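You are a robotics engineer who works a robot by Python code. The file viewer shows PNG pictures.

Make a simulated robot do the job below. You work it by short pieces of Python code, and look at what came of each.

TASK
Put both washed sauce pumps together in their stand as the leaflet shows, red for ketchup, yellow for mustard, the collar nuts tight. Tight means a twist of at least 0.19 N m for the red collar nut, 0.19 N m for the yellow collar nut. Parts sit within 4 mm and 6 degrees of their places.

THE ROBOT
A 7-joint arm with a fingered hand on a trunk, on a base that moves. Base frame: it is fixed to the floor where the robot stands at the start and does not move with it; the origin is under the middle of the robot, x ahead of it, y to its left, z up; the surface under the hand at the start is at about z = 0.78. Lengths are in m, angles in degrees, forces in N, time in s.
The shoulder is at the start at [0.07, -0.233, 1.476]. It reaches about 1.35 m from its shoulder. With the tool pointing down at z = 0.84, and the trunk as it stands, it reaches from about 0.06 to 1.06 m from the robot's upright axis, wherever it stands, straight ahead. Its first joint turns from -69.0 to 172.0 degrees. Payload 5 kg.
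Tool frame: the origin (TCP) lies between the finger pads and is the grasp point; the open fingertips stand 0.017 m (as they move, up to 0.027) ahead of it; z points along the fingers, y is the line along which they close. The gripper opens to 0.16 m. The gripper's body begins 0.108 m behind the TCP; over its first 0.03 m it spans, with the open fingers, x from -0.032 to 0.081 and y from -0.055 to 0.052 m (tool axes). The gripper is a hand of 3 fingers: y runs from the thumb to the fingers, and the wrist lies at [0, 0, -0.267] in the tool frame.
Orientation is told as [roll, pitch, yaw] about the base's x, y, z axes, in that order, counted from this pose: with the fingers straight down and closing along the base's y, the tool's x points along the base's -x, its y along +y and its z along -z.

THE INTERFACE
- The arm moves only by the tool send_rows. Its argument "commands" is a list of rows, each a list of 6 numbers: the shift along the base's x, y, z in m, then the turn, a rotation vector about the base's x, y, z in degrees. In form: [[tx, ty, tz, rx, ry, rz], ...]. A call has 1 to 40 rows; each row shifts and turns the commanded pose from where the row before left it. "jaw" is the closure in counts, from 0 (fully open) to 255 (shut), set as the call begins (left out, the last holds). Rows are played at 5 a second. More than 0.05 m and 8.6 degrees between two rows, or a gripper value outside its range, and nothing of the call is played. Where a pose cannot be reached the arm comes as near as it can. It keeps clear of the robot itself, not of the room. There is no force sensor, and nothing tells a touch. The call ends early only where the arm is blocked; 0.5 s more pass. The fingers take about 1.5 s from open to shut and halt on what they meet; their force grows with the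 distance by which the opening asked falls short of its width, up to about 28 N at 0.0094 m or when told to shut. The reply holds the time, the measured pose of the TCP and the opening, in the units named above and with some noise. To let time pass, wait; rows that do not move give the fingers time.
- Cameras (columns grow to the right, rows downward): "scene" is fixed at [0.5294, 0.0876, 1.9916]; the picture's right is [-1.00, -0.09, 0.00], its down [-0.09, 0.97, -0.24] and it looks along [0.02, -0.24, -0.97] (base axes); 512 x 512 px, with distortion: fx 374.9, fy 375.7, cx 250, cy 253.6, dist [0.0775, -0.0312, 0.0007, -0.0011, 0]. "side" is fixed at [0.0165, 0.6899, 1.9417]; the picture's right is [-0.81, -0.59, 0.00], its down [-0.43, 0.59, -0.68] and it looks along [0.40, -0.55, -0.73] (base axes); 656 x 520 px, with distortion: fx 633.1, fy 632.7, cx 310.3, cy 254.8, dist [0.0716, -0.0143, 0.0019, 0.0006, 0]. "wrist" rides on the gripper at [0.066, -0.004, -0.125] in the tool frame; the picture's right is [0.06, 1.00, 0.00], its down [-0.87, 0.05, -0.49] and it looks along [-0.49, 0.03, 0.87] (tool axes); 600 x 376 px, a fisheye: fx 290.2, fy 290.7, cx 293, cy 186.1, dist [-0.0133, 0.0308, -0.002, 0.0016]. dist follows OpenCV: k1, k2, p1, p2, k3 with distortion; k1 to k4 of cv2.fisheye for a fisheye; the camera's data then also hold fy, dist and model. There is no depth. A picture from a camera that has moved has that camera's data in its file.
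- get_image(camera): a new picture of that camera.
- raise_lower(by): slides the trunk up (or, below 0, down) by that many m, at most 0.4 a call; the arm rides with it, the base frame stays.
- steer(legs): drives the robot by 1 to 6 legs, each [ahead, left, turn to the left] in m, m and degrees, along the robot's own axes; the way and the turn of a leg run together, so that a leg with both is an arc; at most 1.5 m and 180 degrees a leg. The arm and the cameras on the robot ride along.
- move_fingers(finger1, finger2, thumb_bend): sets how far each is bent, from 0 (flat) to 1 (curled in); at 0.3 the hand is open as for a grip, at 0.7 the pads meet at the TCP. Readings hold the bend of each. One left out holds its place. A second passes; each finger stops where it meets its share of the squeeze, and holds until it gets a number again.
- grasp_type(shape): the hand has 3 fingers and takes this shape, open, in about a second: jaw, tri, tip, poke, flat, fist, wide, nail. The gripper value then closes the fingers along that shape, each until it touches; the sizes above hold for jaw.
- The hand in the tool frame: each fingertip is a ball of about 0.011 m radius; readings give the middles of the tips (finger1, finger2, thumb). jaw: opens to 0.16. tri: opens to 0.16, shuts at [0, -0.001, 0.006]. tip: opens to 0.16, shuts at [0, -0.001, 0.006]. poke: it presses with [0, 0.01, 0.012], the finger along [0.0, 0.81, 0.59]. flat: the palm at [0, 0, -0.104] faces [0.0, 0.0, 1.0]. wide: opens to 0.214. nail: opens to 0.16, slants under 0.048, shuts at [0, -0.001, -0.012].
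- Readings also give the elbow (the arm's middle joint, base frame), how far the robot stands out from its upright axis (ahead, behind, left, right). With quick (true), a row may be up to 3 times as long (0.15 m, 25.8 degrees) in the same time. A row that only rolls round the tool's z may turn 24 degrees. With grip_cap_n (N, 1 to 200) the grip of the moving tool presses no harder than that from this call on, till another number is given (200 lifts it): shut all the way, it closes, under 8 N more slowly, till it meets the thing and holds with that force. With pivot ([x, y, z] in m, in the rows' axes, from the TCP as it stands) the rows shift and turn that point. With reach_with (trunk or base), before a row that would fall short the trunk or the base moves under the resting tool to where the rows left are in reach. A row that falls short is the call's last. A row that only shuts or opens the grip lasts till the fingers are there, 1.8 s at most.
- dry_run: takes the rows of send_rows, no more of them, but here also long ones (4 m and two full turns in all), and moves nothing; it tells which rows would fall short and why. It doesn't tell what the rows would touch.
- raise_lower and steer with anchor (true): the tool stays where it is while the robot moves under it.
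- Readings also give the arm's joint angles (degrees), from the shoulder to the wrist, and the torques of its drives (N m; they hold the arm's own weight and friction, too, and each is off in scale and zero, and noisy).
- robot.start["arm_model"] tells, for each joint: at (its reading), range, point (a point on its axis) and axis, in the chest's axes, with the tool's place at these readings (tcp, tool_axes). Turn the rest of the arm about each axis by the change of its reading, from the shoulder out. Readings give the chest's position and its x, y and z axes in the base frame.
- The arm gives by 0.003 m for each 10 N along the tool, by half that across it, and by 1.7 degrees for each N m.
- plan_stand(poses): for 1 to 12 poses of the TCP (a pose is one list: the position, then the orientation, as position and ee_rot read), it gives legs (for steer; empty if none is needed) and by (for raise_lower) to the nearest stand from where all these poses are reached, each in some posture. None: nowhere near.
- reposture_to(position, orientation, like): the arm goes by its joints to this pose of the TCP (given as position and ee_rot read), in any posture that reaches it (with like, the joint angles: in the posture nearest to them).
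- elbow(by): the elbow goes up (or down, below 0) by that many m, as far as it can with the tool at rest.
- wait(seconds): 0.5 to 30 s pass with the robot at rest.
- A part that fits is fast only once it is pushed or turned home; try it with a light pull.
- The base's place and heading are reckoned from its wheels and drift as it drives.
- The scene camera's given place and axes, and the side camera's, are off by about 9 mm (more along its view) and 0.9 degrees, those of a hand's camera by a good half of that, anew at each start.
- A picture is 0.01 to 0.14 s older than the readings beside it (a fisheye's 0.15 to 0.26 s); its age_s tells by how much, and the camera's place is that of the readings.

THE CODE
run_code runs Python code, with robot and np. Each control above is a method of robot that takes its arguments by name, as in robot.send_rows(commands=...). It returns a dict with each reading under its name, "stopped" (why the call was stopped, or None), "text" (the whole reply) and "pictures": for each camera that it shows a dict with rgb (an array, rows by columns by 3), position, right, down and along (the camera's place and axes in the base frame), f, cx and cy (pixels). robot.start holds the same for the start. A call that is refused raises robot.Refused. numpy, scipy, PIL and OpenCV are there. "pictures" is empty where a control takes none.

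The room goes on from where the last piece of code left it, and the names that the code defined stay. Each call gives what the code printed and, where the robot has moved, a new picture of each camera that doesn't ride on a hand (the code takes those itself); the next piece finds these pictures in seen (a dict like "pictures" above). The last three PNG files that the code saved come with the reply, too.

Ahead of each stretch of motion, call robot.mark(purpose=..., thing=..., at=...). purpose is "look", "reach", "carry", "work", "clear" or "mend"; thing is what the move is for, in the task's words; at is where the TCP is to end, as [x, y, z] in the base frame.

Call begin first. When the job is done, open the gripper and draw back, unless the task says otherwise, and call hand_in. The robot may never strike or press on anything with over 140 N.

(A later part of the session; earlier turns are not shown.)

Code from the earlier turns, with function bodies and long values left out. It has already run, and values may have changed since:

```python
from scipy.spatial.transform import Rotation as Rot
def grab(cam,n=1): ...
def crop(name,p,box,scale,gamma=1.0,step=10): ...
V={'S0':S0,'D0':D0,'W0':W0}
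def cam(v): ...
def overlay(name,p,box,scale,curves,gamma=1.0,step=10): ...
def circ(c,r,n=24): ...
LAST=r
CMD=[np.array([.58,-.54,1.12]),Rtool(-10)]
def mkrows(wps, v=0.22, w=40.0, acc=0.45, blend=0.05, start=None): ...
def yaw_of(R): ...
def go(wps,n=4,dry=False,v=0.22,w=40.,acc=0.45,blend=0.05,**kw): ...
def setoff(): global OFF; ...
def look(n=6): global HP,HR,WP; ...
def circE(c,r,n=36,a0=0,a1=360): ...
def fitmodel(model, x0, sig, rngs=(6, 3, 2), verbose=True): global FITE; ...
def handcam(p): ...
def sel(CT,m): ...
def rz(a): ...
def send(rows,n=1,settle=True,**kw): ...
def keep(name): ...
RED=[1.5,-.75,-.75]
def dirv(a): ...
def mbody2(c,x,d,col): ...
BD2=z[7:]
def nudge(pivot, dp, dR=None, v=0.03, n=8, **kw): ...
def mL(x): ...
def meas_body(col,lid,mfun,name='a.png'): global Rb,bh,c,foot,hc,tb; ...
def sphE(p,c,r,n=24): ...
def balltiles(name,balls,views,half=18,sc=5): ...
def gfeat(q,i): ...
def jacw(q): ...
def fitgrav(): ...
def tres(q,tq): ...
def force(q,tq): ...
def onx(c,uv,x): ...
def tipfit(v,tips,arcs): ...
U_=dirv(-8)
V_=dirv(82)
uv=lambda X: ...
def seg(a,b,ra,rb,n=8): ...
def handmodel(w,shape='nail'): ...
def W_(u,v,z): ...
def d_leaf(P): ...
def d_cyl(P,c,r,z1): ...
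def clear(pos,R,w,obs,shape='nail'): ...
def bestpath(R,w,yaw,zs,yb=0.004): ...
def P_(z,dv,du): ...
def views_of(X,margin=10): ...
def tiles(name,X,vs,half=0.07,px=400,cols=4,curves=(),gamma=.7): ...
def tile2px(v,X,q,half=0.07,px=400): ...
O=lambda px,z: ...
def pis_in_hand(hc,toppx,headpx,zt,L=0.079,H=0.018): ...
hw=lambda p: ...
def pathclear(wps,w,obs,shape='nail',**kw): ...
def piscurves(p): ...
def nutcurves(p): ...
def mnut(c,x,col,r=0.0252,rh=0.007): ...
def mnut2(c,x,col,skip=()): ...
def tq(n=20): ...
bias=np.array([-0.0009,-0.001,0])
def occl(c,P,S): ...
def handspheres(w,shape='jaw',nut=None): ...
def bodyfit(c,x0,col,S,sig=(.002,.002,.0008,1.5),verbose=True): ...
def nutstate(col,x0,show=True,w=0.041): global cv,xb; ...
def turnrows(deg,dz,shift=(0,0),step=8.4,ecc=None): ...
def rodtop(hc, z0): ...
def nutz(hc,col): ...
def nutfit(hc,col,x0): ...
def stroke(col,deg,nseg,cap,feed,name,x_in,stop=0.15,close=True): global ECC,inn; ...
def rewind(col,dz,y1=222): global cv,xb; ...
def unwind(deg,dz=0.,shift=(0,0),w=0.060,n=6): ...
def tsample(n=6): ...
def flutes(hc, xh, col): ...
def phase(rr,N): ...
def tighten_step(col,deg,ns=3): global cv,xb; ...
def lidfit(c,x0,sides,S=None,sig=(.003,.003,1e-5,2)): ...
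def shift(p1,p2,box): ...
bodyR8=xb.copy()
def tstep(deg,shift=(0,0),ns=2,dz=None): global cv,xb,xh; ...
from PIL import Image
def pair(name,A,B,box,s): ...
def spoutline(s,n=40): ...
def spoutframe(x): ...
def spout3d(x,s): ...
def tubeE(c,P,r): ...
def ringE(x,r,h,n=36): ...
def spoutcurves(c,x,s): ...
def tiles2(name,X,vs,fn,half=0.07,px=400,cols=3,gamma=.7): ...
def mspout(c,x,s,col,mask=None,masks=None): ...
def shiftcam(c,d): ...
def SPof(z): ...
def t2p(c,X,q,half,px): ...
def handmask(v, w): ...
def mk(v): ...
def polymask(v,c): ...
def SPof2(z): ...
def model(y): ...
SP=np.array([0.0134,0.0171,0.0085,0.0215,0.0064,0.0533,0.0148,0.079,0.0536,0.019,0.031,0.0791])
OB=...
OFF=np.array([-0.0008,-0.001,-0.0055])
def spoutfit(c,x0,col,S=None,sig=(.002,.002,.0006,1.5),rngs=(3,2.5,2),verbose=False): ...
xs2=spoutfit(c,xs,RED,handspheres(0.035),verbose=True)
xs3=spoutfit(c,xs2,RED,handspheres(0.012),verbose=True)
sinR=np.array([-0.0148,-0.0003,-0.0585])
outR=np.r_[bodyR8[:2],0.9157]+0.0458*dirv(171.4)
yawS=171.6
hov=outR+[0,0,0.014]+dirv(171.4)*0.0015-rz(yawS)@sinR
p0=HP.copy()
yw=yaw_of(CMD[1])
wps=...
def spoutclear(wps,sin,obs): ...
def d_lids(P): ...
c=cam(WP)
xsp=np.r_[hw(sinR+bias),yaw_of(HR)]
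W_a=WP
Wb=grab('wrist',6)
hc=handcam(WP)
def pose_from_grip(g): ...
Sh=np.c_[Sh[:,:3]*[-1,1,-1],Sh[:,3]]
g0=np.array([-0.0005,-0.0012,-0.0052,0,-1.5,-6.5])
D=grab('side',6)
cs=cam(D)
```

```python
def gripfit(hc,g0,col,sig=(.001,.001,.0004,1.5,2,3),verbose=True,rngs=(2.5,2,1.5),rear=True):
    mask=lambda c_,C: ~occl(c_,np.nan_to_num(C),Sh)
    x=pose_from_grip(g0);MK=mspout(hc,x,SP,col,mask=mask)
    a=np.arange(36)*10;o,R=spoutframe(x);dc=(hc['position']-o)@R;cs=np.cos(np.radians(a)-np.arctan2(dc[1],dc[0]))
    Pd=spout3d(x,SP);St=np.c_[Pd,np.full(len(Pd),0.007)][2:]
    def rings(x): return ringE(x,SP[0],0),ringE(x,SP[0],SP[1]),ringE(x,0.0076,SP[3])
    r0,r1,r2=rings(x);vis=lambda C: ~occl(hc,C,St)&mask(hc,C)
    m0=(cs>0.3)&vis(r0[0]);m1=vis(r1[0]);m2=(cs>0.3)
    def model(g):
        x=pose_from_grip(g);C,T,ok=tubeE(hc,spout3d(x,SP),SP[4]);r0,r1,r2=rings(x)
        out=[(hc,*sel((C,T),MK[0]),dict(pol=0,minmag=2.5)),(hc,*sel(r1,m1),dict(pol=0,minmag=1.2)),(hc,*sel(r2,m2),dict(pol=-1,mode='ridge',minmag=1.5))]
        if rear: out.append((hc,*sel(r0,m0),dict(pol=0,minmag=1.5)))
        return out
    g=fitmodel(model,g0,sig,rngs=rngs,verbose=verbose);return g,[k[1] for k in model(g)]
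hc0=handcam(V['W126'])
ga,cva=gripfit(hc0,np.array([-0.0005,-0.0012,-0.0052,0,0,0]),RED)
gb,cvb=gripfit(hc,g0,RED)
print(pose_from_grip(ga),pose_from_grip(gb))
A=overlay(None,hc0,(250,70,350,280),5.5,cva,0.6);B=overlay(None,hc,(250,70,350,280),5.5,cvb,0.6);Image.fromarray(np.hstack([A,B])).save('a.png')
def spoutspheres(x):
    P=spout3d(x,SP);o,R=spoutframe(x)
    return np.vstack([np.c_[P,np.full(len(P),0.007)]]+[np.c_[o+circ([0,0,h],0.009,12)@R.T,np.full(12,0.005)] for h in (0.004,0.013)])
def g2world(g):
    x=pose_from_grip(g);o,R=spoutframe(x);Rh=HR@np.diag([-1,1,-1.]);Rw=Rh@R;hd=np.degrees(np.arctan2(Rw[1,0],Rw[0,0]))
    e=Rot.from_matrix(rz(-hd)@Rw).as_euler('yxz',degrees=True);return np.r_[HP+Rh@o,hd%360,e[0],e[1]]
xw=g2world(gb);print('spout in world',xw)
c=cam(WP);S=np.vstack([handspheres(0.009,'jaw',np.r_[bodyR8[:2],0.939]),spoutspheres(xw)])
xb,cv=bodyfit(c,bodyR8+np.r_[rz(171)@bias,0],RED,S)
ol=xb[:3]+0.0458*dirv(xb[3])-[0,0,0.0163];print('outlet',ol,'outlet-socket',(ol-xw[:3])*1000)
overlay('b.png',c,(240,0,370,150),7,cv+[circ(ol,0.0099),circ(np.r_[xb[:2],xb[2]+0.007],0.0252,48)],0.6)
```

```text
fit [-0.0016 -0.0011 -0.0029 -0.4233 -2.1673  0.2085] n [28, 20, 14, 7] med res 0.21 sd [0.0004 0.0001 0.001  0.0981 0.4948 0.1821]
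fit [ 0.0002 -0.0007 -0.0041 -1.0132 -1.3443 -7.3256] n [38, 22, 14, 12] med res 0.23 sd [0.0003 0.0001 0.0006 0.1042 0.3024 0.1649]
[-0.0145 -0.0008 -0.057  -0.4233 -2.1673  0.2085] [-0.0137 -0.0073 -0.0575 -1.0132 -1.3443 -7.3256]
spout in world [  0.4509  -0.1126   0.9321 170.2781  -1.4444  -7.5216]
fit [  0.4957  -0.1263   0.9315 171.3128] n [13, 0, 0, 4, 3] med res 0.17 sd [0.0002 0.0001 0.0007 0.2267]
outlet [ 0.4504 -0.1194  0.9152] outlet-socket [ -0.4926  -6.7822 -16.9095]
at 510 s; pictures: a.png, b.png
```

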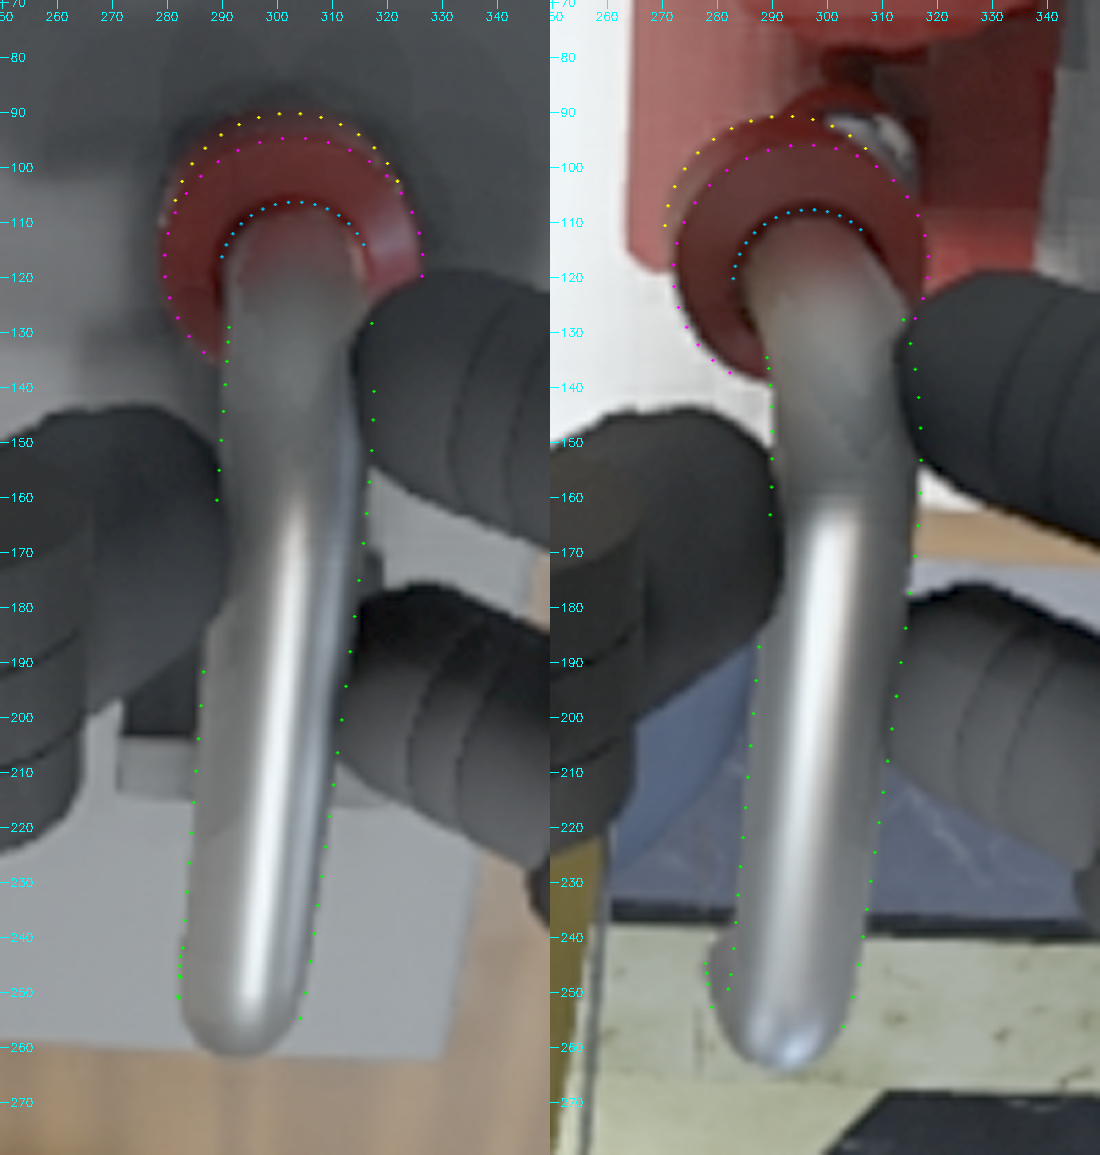

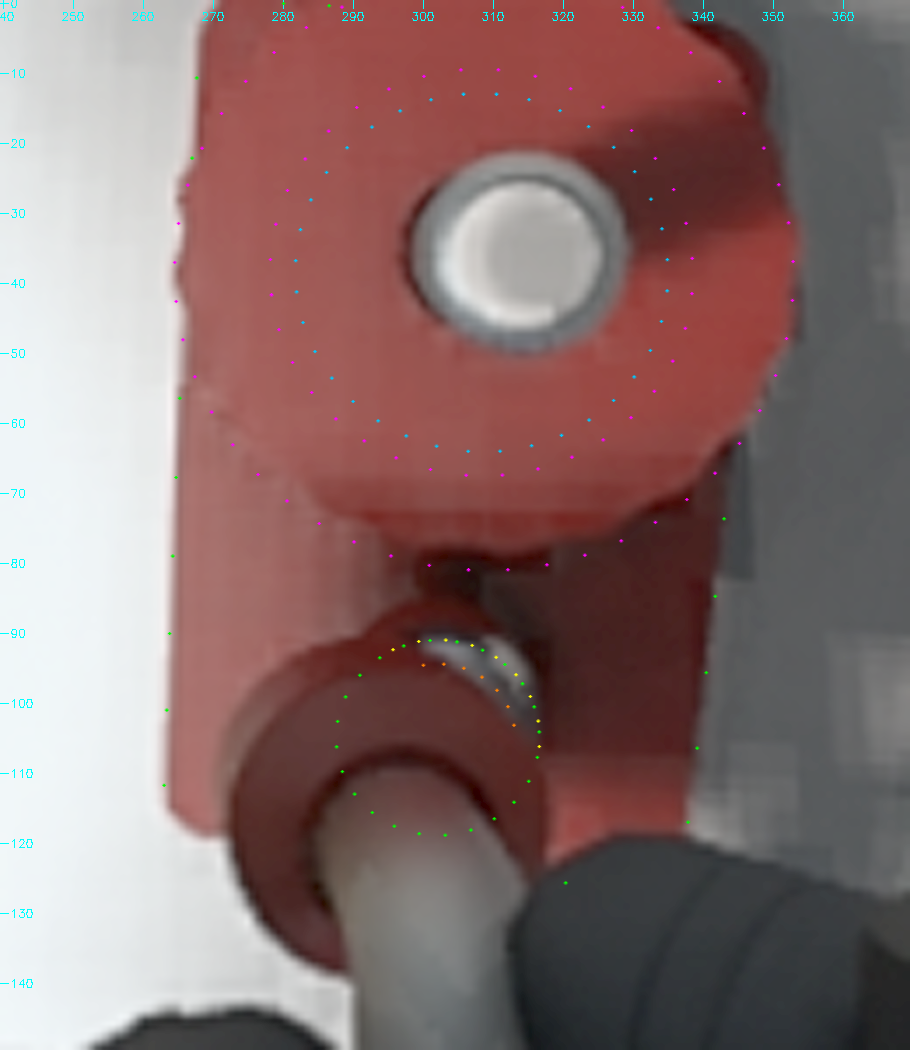

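```python
def bodyfit2(c,x0,col,S,Snut,sig=(.002,.002,.0006,1.5),verbose=True):
    # flange + outlet + nut rim
    M=[~occl(c,k[1],np.vstack([S,Snut])) for k in mbody2(c,x0,BD2,col)]
    nt=lambda x: circE(np.r_[x[:2],x[2]+0.0068],0.0250,60)
    mn=~occl(c,nt(x0)[0],S)
    def model(x):
        ks=mbody2(c,x,BD2,col)
        return [(k[0],k[1][m],k[2][:,m],k[3]) for i,(k,m) in enumerate(zip(ks,M)) if m.sum()>1 and i not in (1,2)]+[(c,*sel(nt(x),mn),dict(pol=0,minmag=2.5))]
    x=fitmodel(model,x0,sig,rngs=(4,3,2),verbose=verbose);return x,[k[1] for k in model(x)]
def nutspheres(xb):
    nut=np.r_[xb[:2],xb[2]+0.0068]
    return np.vstack([np.c_[circ(nut-[0,0,z],0.0215,28),np.full(28,0.0045)] for z in (0.003,0.0095,0.016)]+[np.c_[circ(nut-[0,0,0.009],0.011,12),np.full(12,0.0095)]])
def spoutstate(col,g,xb,show=True):
    hc=handcam(WP);g,cvg=gripfit(hc,g,col,verbose=False);xw=g2world(g);c=cam(WP)
    S=np.vstack([handspheres(0.009,'jaw'),spoutspheres(xw)]);xb,cv=bodyfit2(c,xb,col,S,nutspheres(xb),verbose=False)
    ol=xb[:3]+0.0458*dirv(xb[3])-[0,0,0.0163];d=ol-xw[:3]
    q=np.array(LAST['joint angles']);T=np.array(LAST['joint torques']);F=force(q,T)
    print('   g',(g[:3]*1000).round(1),g[3:].round(1),'spout',xw.round(4),'\n   body',xb.round(4),'outlet-socket (front,left,z)',(rz(-xb[3])@d*1000).round(1),'F',F.round(1))
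    if show:
        A=overlay(None,c,(240,0,370,160),6,cv+[circ(ol,0.0099)],0.6);B=overlay(None,hc,(240,0,370,160),6,cvg,0.6);Image.fromarray(np.hstack([A,B])).save('w.png')
    return g,xw,xb,ol,F
gb,xw,xb,ol,F=spoutstate(RED,gb,xb,show=False)
dR=rz(xb[3])@Rot.from_euler('x',0,degrees=True).as_matrix()@spoutframe(np.r_[0,0,0,xw[3],0,xw[5]])[1].T
print(np.degrees(Rot.from_matrix(dR).as_rotvec()))
r=nudge(xw[:3],ol+[0,0,0.006]-xw[:3],dR,v=0.03)
keep('W128')
gb,xw,xb,ol,F=spoutstate(RED,gb,xb)
```

```text
g [ 0.2 -0.6 -4. ] [-1.  -1.3 -7.3] spout [  0.4509  -0.1127   0.9322 170.2431  -1.4126  -7.5286] 
   body [  0.4974  -0.1267   0.9323 171.1497] outlet-socket (front,left,z) [ -2.3   6.7 -16.1] F [-0.1 -0.2  2.3]
[-7.4297  1.2171  0.9053]
t 512.9 hand [ 0.4387 -0.1164  0.9793] [  7.32   0.24 171.85] | hand-cmd [ 0.1  0.2 -7.5] rep-cmd [-1.7 -0.3 -6.2] [7.5, 0.1, 171.8] grip 0.0082
   q [97.7, 48.9, -122.9, 136.7, -75.1, -16.3, -91.8] tq [35.37, -1.67, 11.72, 1.29, -0.59, 0.2, -0.41] elbow wall 0.339 
   g [ 1.  -0.5 -3.8] [-1.2  0.2 -7. ] spout [  0.453   -0.1191   0.922  170.7063   0.5946   0.3435] 
   body [  0.4983  -0.1265   0.9328 170.9399] outlet-socket (front,left,z) [-0.2  0.2 -5.6] F [0.4 0.9 1.9]
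at 513 s; pictures: scene, side, w.png
```

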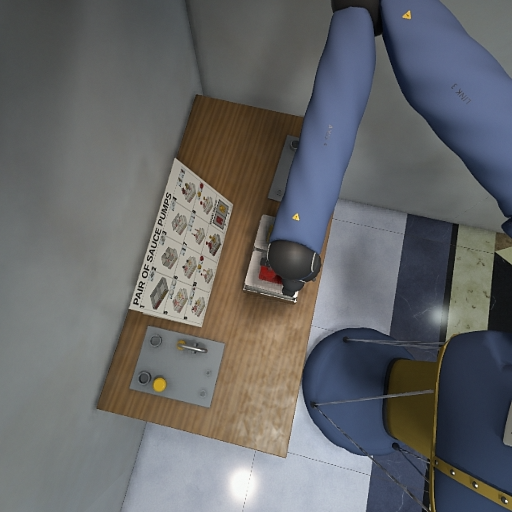

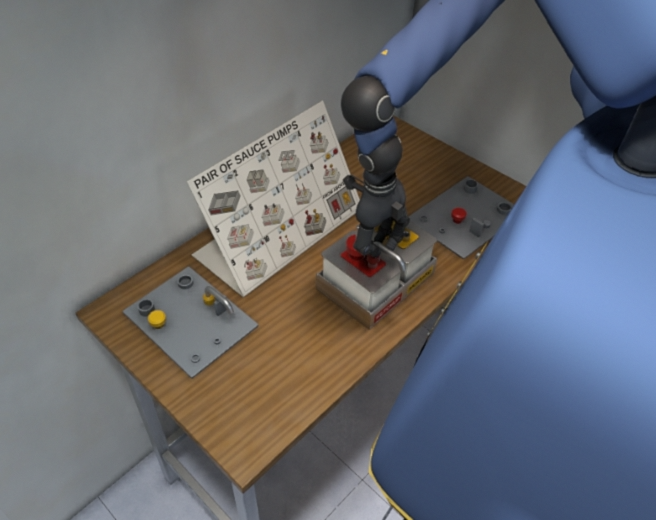

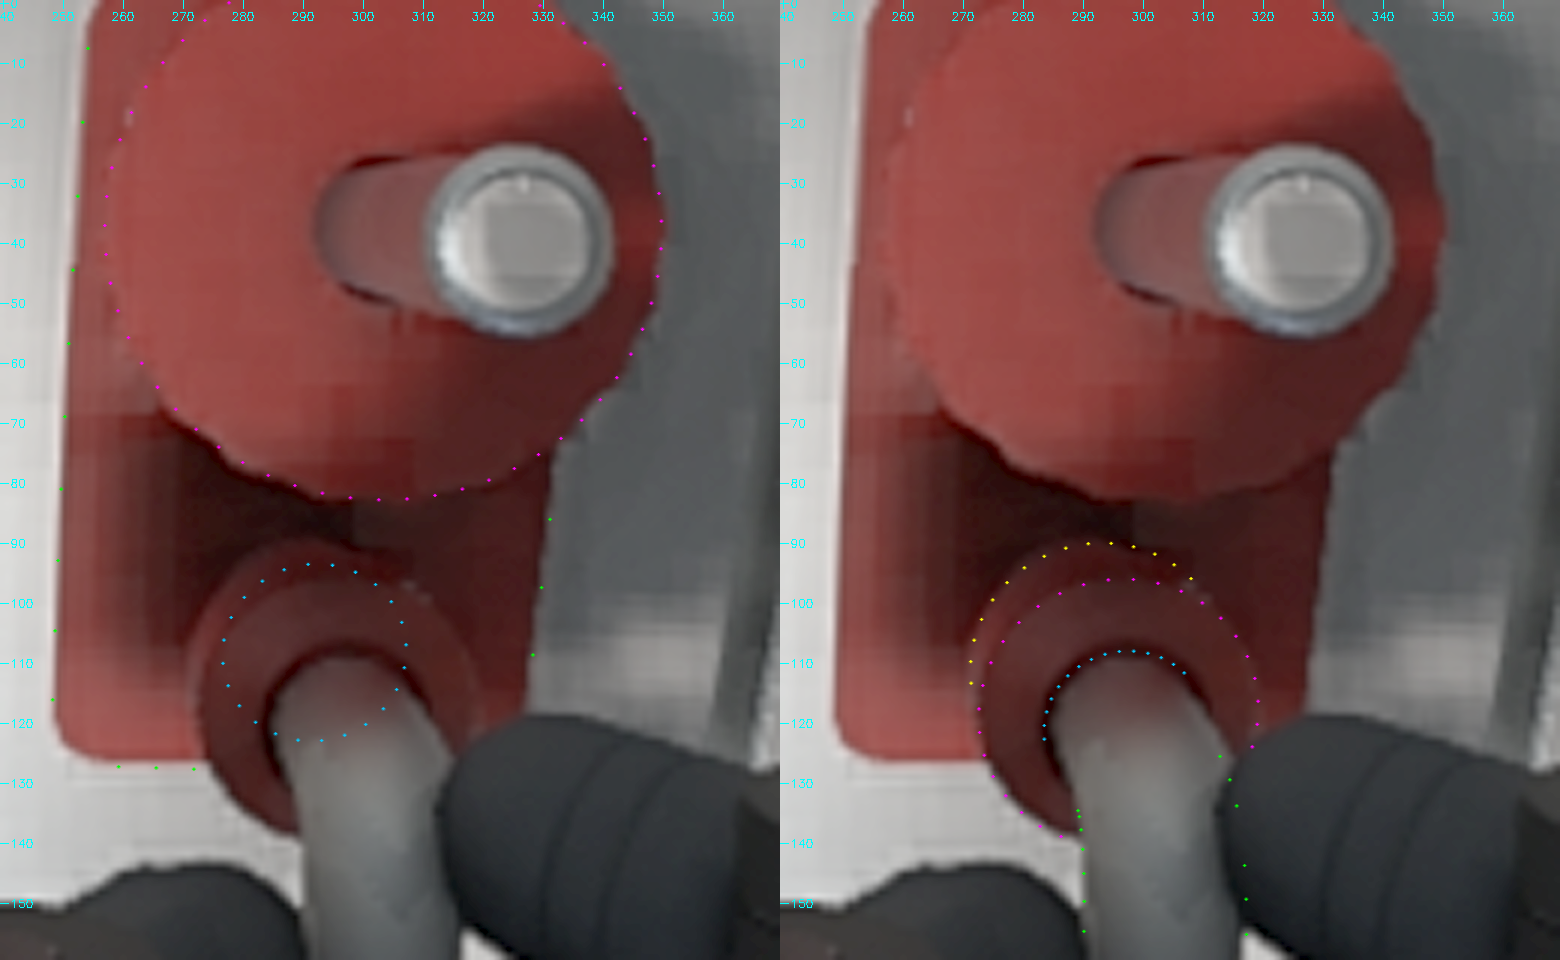

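```python
r=send([[0,0,-0.002,0,0,0],[0,0,-0.003,0,0,0],[0,0,-0.003,0,0,0],[0,0,-0.002,0,0,0]],6)
keep('W129')
gb,xw,xb,ol,F=spoutstate(RED,gb,xb)
```

```text
t 514.5 hand [ 0.4388 -0.1172  0.9692] [  7.54   0.14 171.84] | hand-cmd [ 0.2 -0.6 -7.6] rep-cmd [-0.4  0.5 -5.7] [7.5, 0.0, 171.8] grip 0.0082
   q [96.7, 48.8, -123.1, 136.0, -74.7, -17.2, -92.3] tq [35.57, -2.56, 13.25, 2.39, -0.56, 0.02, -0.32] elbow wall 0.340 
   g [ 0.1 -0.7 -3.7] [-1.2 -1.2 -6.7] spout [  0.4525  -0.1201   0.9118 170.6479  -0.9364   0.847 ] 
   body [  0.4981  -0.1273   0.9324 171.3021] outlet-socket (front,left,z) [-0.3  0.2  4.3] F [-0.   0.4 -0.7]
at 515 s; pictures: scene, side, w.png
```

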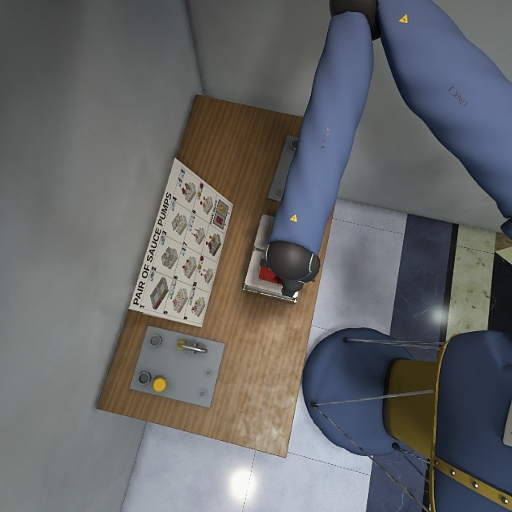

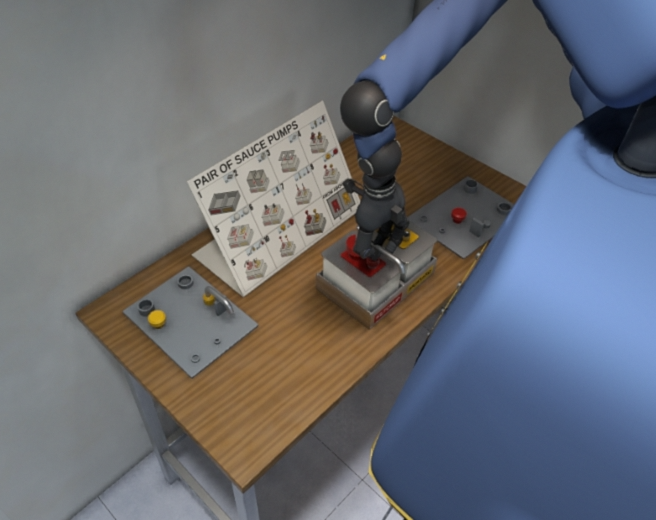

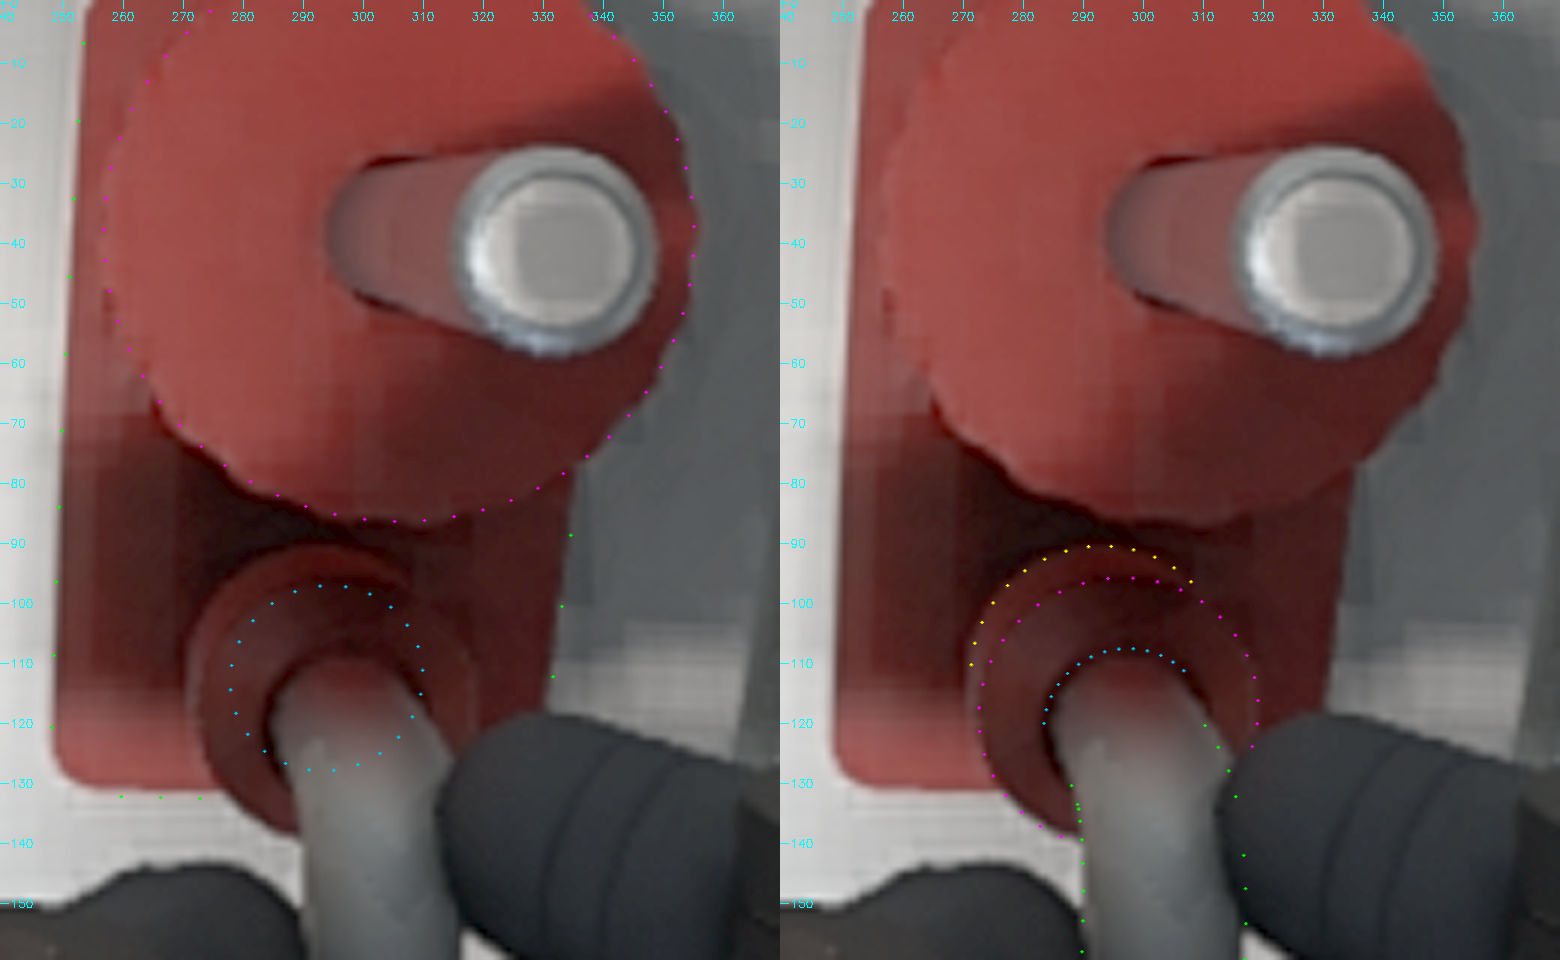

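```python
robot.mark(purpose="work",thing="red spout",at=[0.4388,-0.1172,0.961])
for k,dz in enumerate([0.006,0.003]):
    r=send([[0,0,-dz/3,0,0,0]]*3,6)
    keep('W130_%d'%k)
    gb,xw,xb,ol,F=spoutstate(RED,gb,xb)
    if F[2]>12: break
```

```text
t 516.0 hand [ 0.4382 -0.1169  0.9636] [  7.36   0.19 171.81] | hand-cmd [-0.3 -0.3 -7.2] rep-cmd [ 0.  -0.2 -6.2] [7.5, 0.1, 171.8] grip 0.0082
   q [96.1, 48.8, -123.2, 135.7, -74.4, -17.8, -92.6] tq [35.0, -1.64, 11.71, 1.37, -0.52, 0.09, -0.33] elbow wall 0.340 
   g [ 0.1 -0.6 -3.5] [-1.2 -1.2 -6.7] spout [  0.4521  -0.1197   0.9064 170.5827  -0.8695   0.6889] 
   body [  0.4979  -0.1265   0.9326 171.0314] outlet-socket (front,left,z) [-0.5 -0.5  9.9] F [0.  0.8 2.7]
t 517.3 hand [ 0.4389 -0.1174  0.9605] [  7.4    0.21 171.78] | hand-cmd [ 0.3 -0.7 -7.3] rep-cmd [-1.1  0.4 -4.1] [7.5, 0.1, 171.8] grip 0.0082
   q [95.9, 48.7, -123.2, 135.5, -74.3, -18.1, -92.7] tq [36.06, -2.08, 10.97, 2.35, -0.62, 0.33, -0.3] elbow wall 0.342 
   g [ 0.1 -0.7 -3.4] [-1.2 -0.9 -6.7] spout [  0.453   -0.1201   0.9034 170.584   -0.5343   0.654 ] 
   body [  0.4986  -0.127    0.932  171.1355] outlet-socket (front,left,z) [-0.3 -0.3 12.3] F [1.1 0.7 0.7]
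at 517 s; pictures: scene, side, w.png
```

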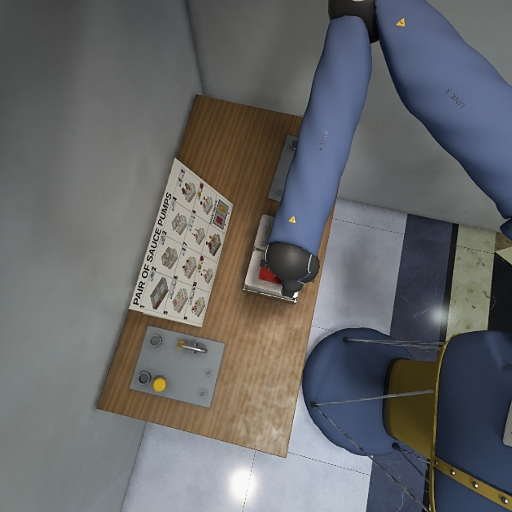

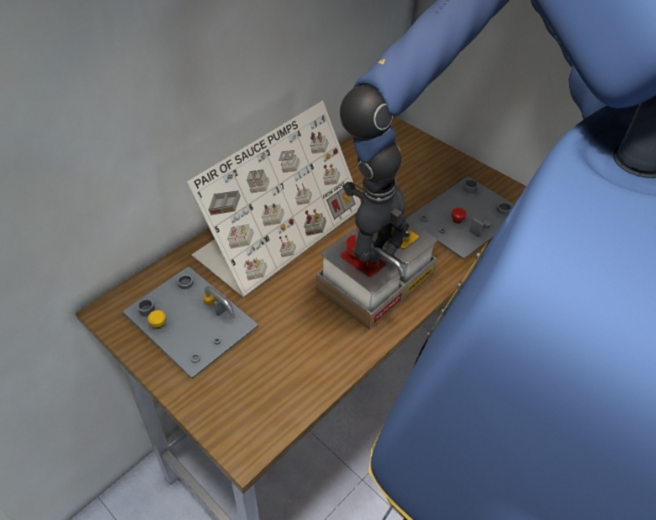

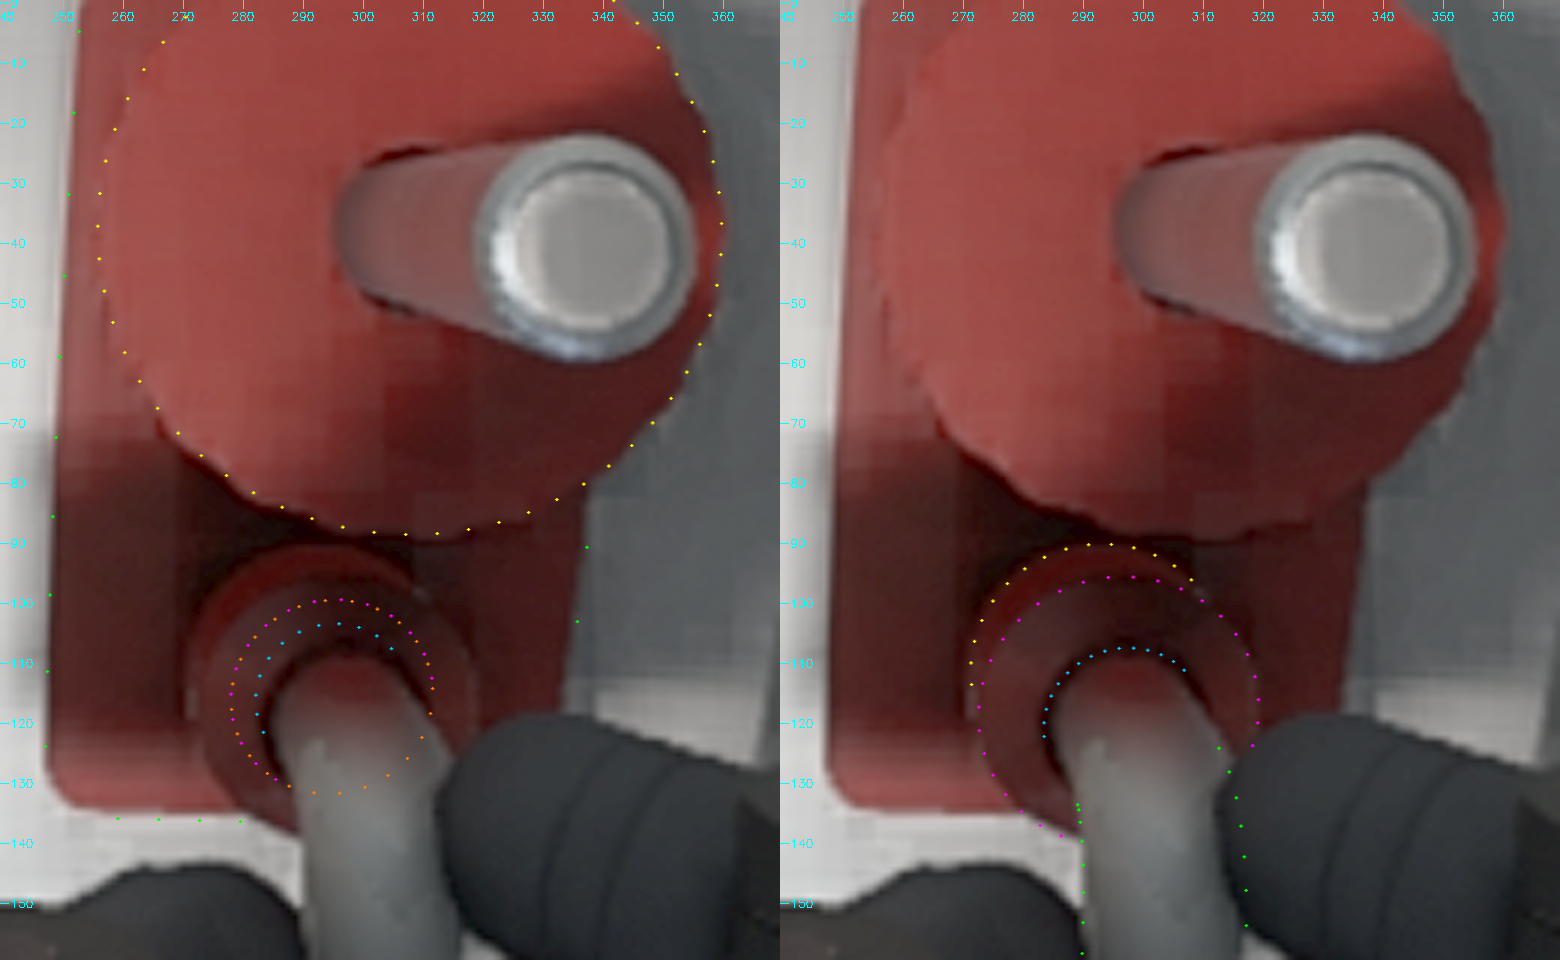

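```python
for k,dz in enumerate([0.003,0.003]):
    r=send([[0,0,-dz/2,0,0,0]]*2,6)
    keep('W131_%d'%k)
    gb,xw,xb,ol,F=spoutstate(RED,gb,xb)
    if F[2]>12: break
```

```text
t 518.7 hand [ 0.4376 -0.1186  0.9589] [  7.43   0.33 171.81] | hand-cmd [-1.  -2.  -5.9] rep-cmd [-2.2 -0.2 -5. ] [7.5, 0.2, 171.7] grip 0.0087
   q [95.5, 48.6, -123.3, 135.4, -74.2, -18.4, -92.7] tq [35.35, -2.34, 11.49, 0.33, -0.58, -0.25, -0.29] elbow wall 0.340 
   g [ 0.3 -0.5 -2.9] [-1.1  0.6 -6.7] spout [  0.453   -0.1217   0.9028 170.6938   1.0282   0.7036] 
   body [  0.4982  -0.1285   0.9327 170.9132] outlet-socket (front,left,z) [ 0.1 -0.4 13.7] F [-1.2  1.4  4.1]
t 519.8 hand [ 0.4384 -0.1163  0.9573] [  7.44   0.26 171.77] | hand-cmd [-0.2  0.4 -4.5] rep-cmd [-0.9  0.  -2.3] [7.6, 0.2, 171.7] grip 0.0088
   q [95.4, 48.6, -123.3, 135.2, -74.2, -18.5, -92.8] tq [33.06, -1.89, 10.8, -1.95, 0.05, -0.72, -0.31] elbow wall 0.341 
   g [ 0.2 -0.3 -2.5] [-1.1  0.4 -7. ] spout [  0.4537  -0.1192   0.9014 170.6388   0.8436   0.4471] 
   body [  0.499   -0.126    0.9319 171.0823] outlet-socket (front,left,z) [-0.  -0.3 14.2] F [-3.4  1.1 12.2]
at 520 s; pictures: scene, side, w.png
```

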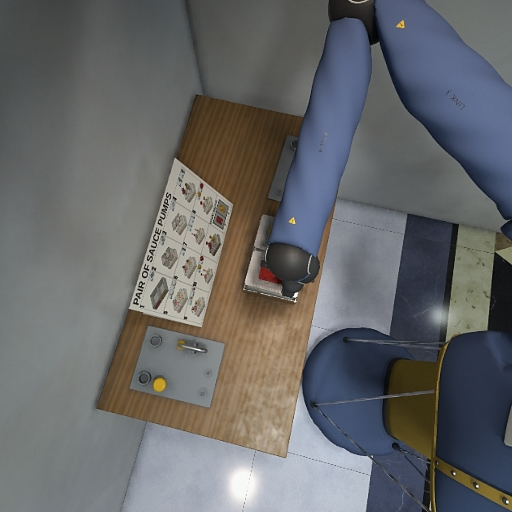

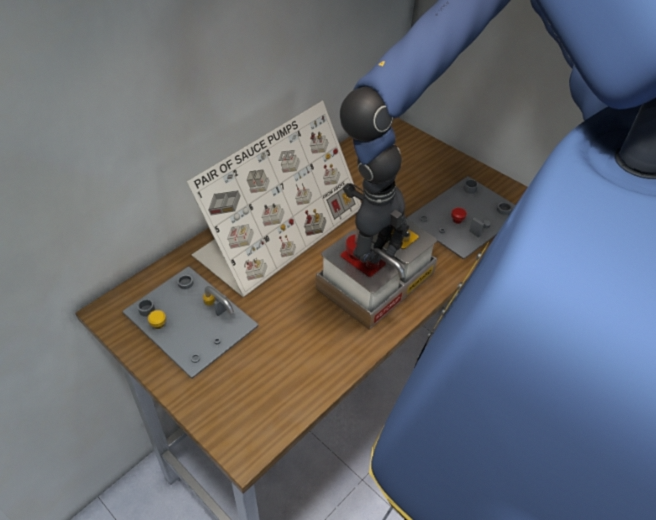

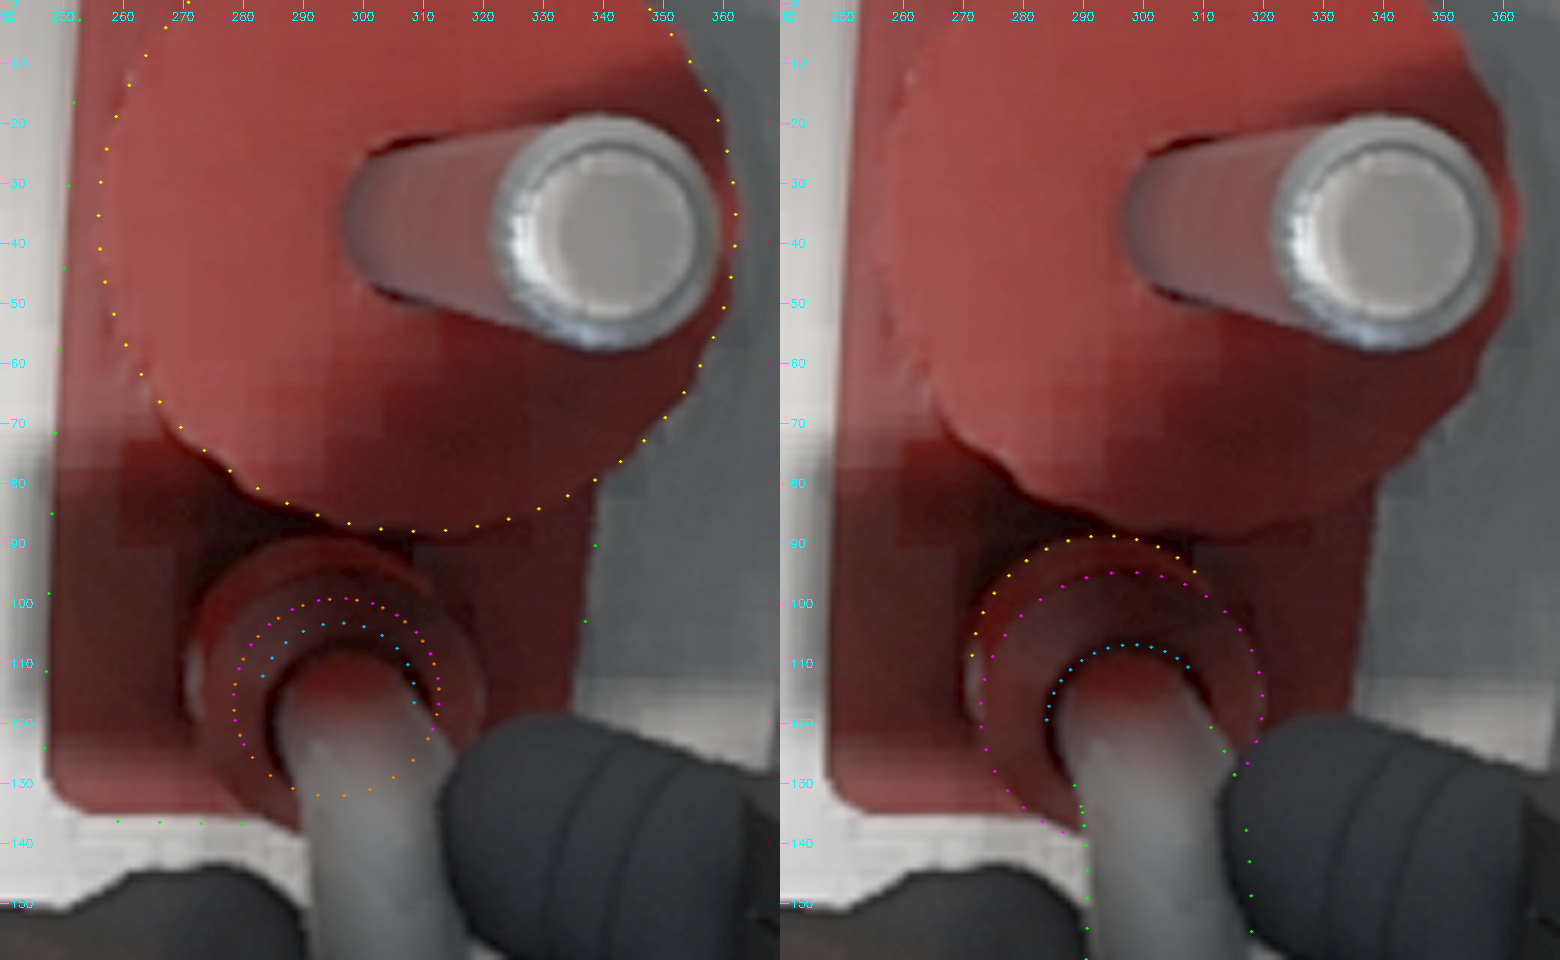

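```python
r=send([[0,0,-0.0015,0,0,0]]*2,6)
keep('W132')
gb,xw,xb,ol,F=spoutstate(RED,gb,xb)
def Favg(n=3):
    Fs=[]
    for i in range(n):
        r=robot.wait(seconds=0.5);Fs.append(force(np.array(r['joint angles']),np.array(r['joint torques'])))
    return np.mean(Fs,0).round(1)
print(np.array(LAST['fingertips'])*1000)
```

```text
t 521.1 hand [ 0.4384 -0.1176  0.9562] [  7.58   0.47 171.78] | hand-cmd [-0.2 -0.9 -2.6] rep-cmd [-2.6 -0.5 -0.4] [7.7, 0.4, 171.6] grip 0.0097
   q [95.2, 48.5, -123.3, 135.1, -74.2, -18.7, -92.7] tq [31.95, -2.57, 8.92, -1.73, 0.74, -1.16, -0.39] elbow wall 0.341 
   g [ 0.9 -0.1 -1.5] [-1.   1.6 -7.1] spout [  0.4543  -0.1207   0.9018 170.7878   2.2315   0.4524] 
   body [  0.4995  -0.1273   0.932  171.1302] outlet-socket (front,left,z) [ 0.1 -0.5 13.8] F [-4.8  0.2 17.9]
[[ 15.4  12.5   4.4]
 [-14.3  12.7   5.7]
 [  0.1 -14.4   3. ]]
at 521 s; pictures: scene, side, w.png
```

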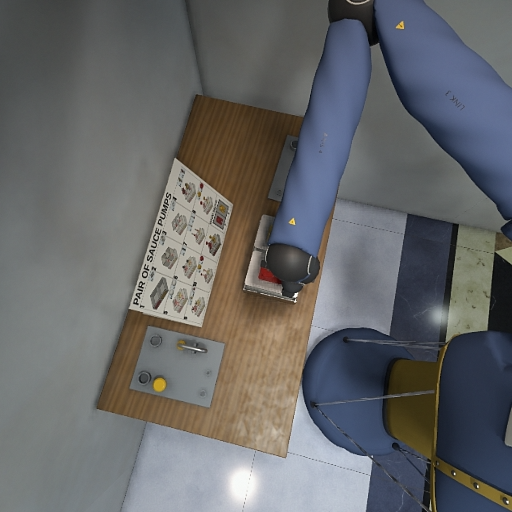

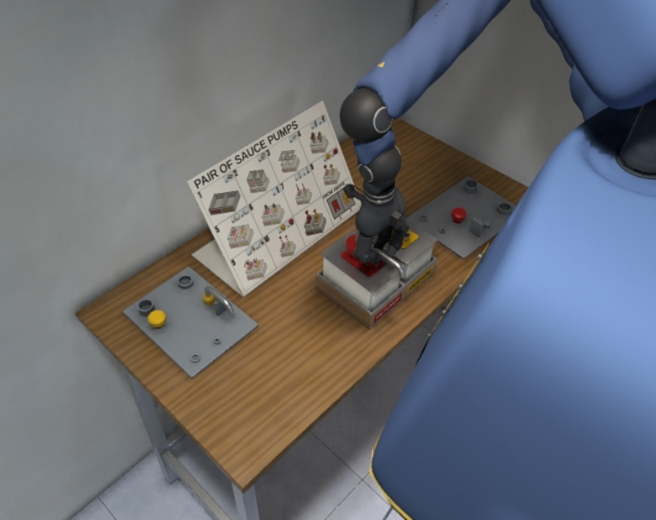

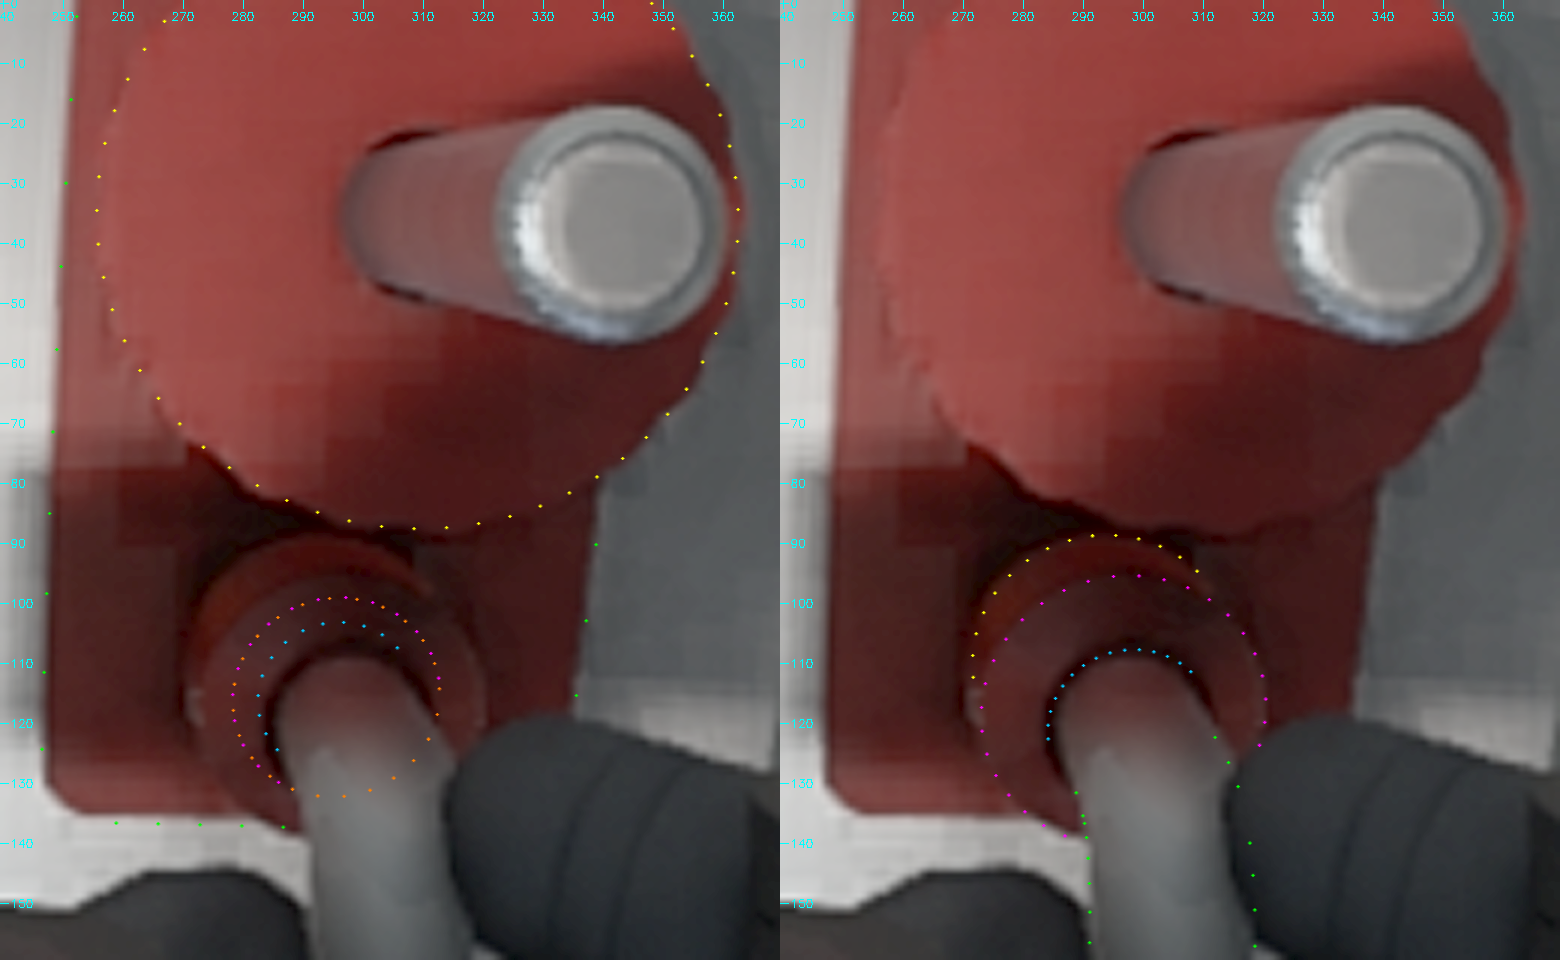

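```python
Db=grab('side',6)
r=send([[0,0,0.002,0,0,0],[0,0,0.003,0,0,0],[0,0,0.002,0,0,0],[0,0,0.002,0,0,0]],6)
keep('W133')
gb,xw,xb,ol,F=spoutstate(RED,gb,xb)
Da=grab('side',6)
print('flange corner shift in the side view',shift(Db,Da,(360,266,378,281)),'rear corner',shift(Db,Da,(337,248,352,264)))
pair('a.png',Db,Da,(325,215,425,300),7)
```

```text
t 522.9 hand [ 0.4398 -0.1179  0.9589] [  7.46   0.19 171.85] | hand-cmd [ 1.2 -1.3 -8.9] rep-cmd [-1.2 -0.7 -7. ] [7.7, 0.2, 171.8] grip 0.0087
   q [95.5, 48.7, -123.0, 135.4, -74.5, -18.3, -92.6] tq [36.01, -2.2, 12.0, 1.83, -0.64, 0.38, -0.21] elbow wall 0.341 
   g [ 0.  -0.7 -2.1] [-1.5 -0.  -7.1] spout [  0.4549  -0.1204   0.9033 170.3855   0.3406   0.3619] 
   body [  0.5005  -0.1273   0.9325 171.1308] outlet-socket (front,left,z) [-0.4 -0.1 13. ] F [ 1.   0.6 -0.2]
flange corner shift in the side view [ 0.0503 -0.5611] rear corner [ 0.     -0.0298]
at 523 s; pictures: scene, side, w.png, a.png
```

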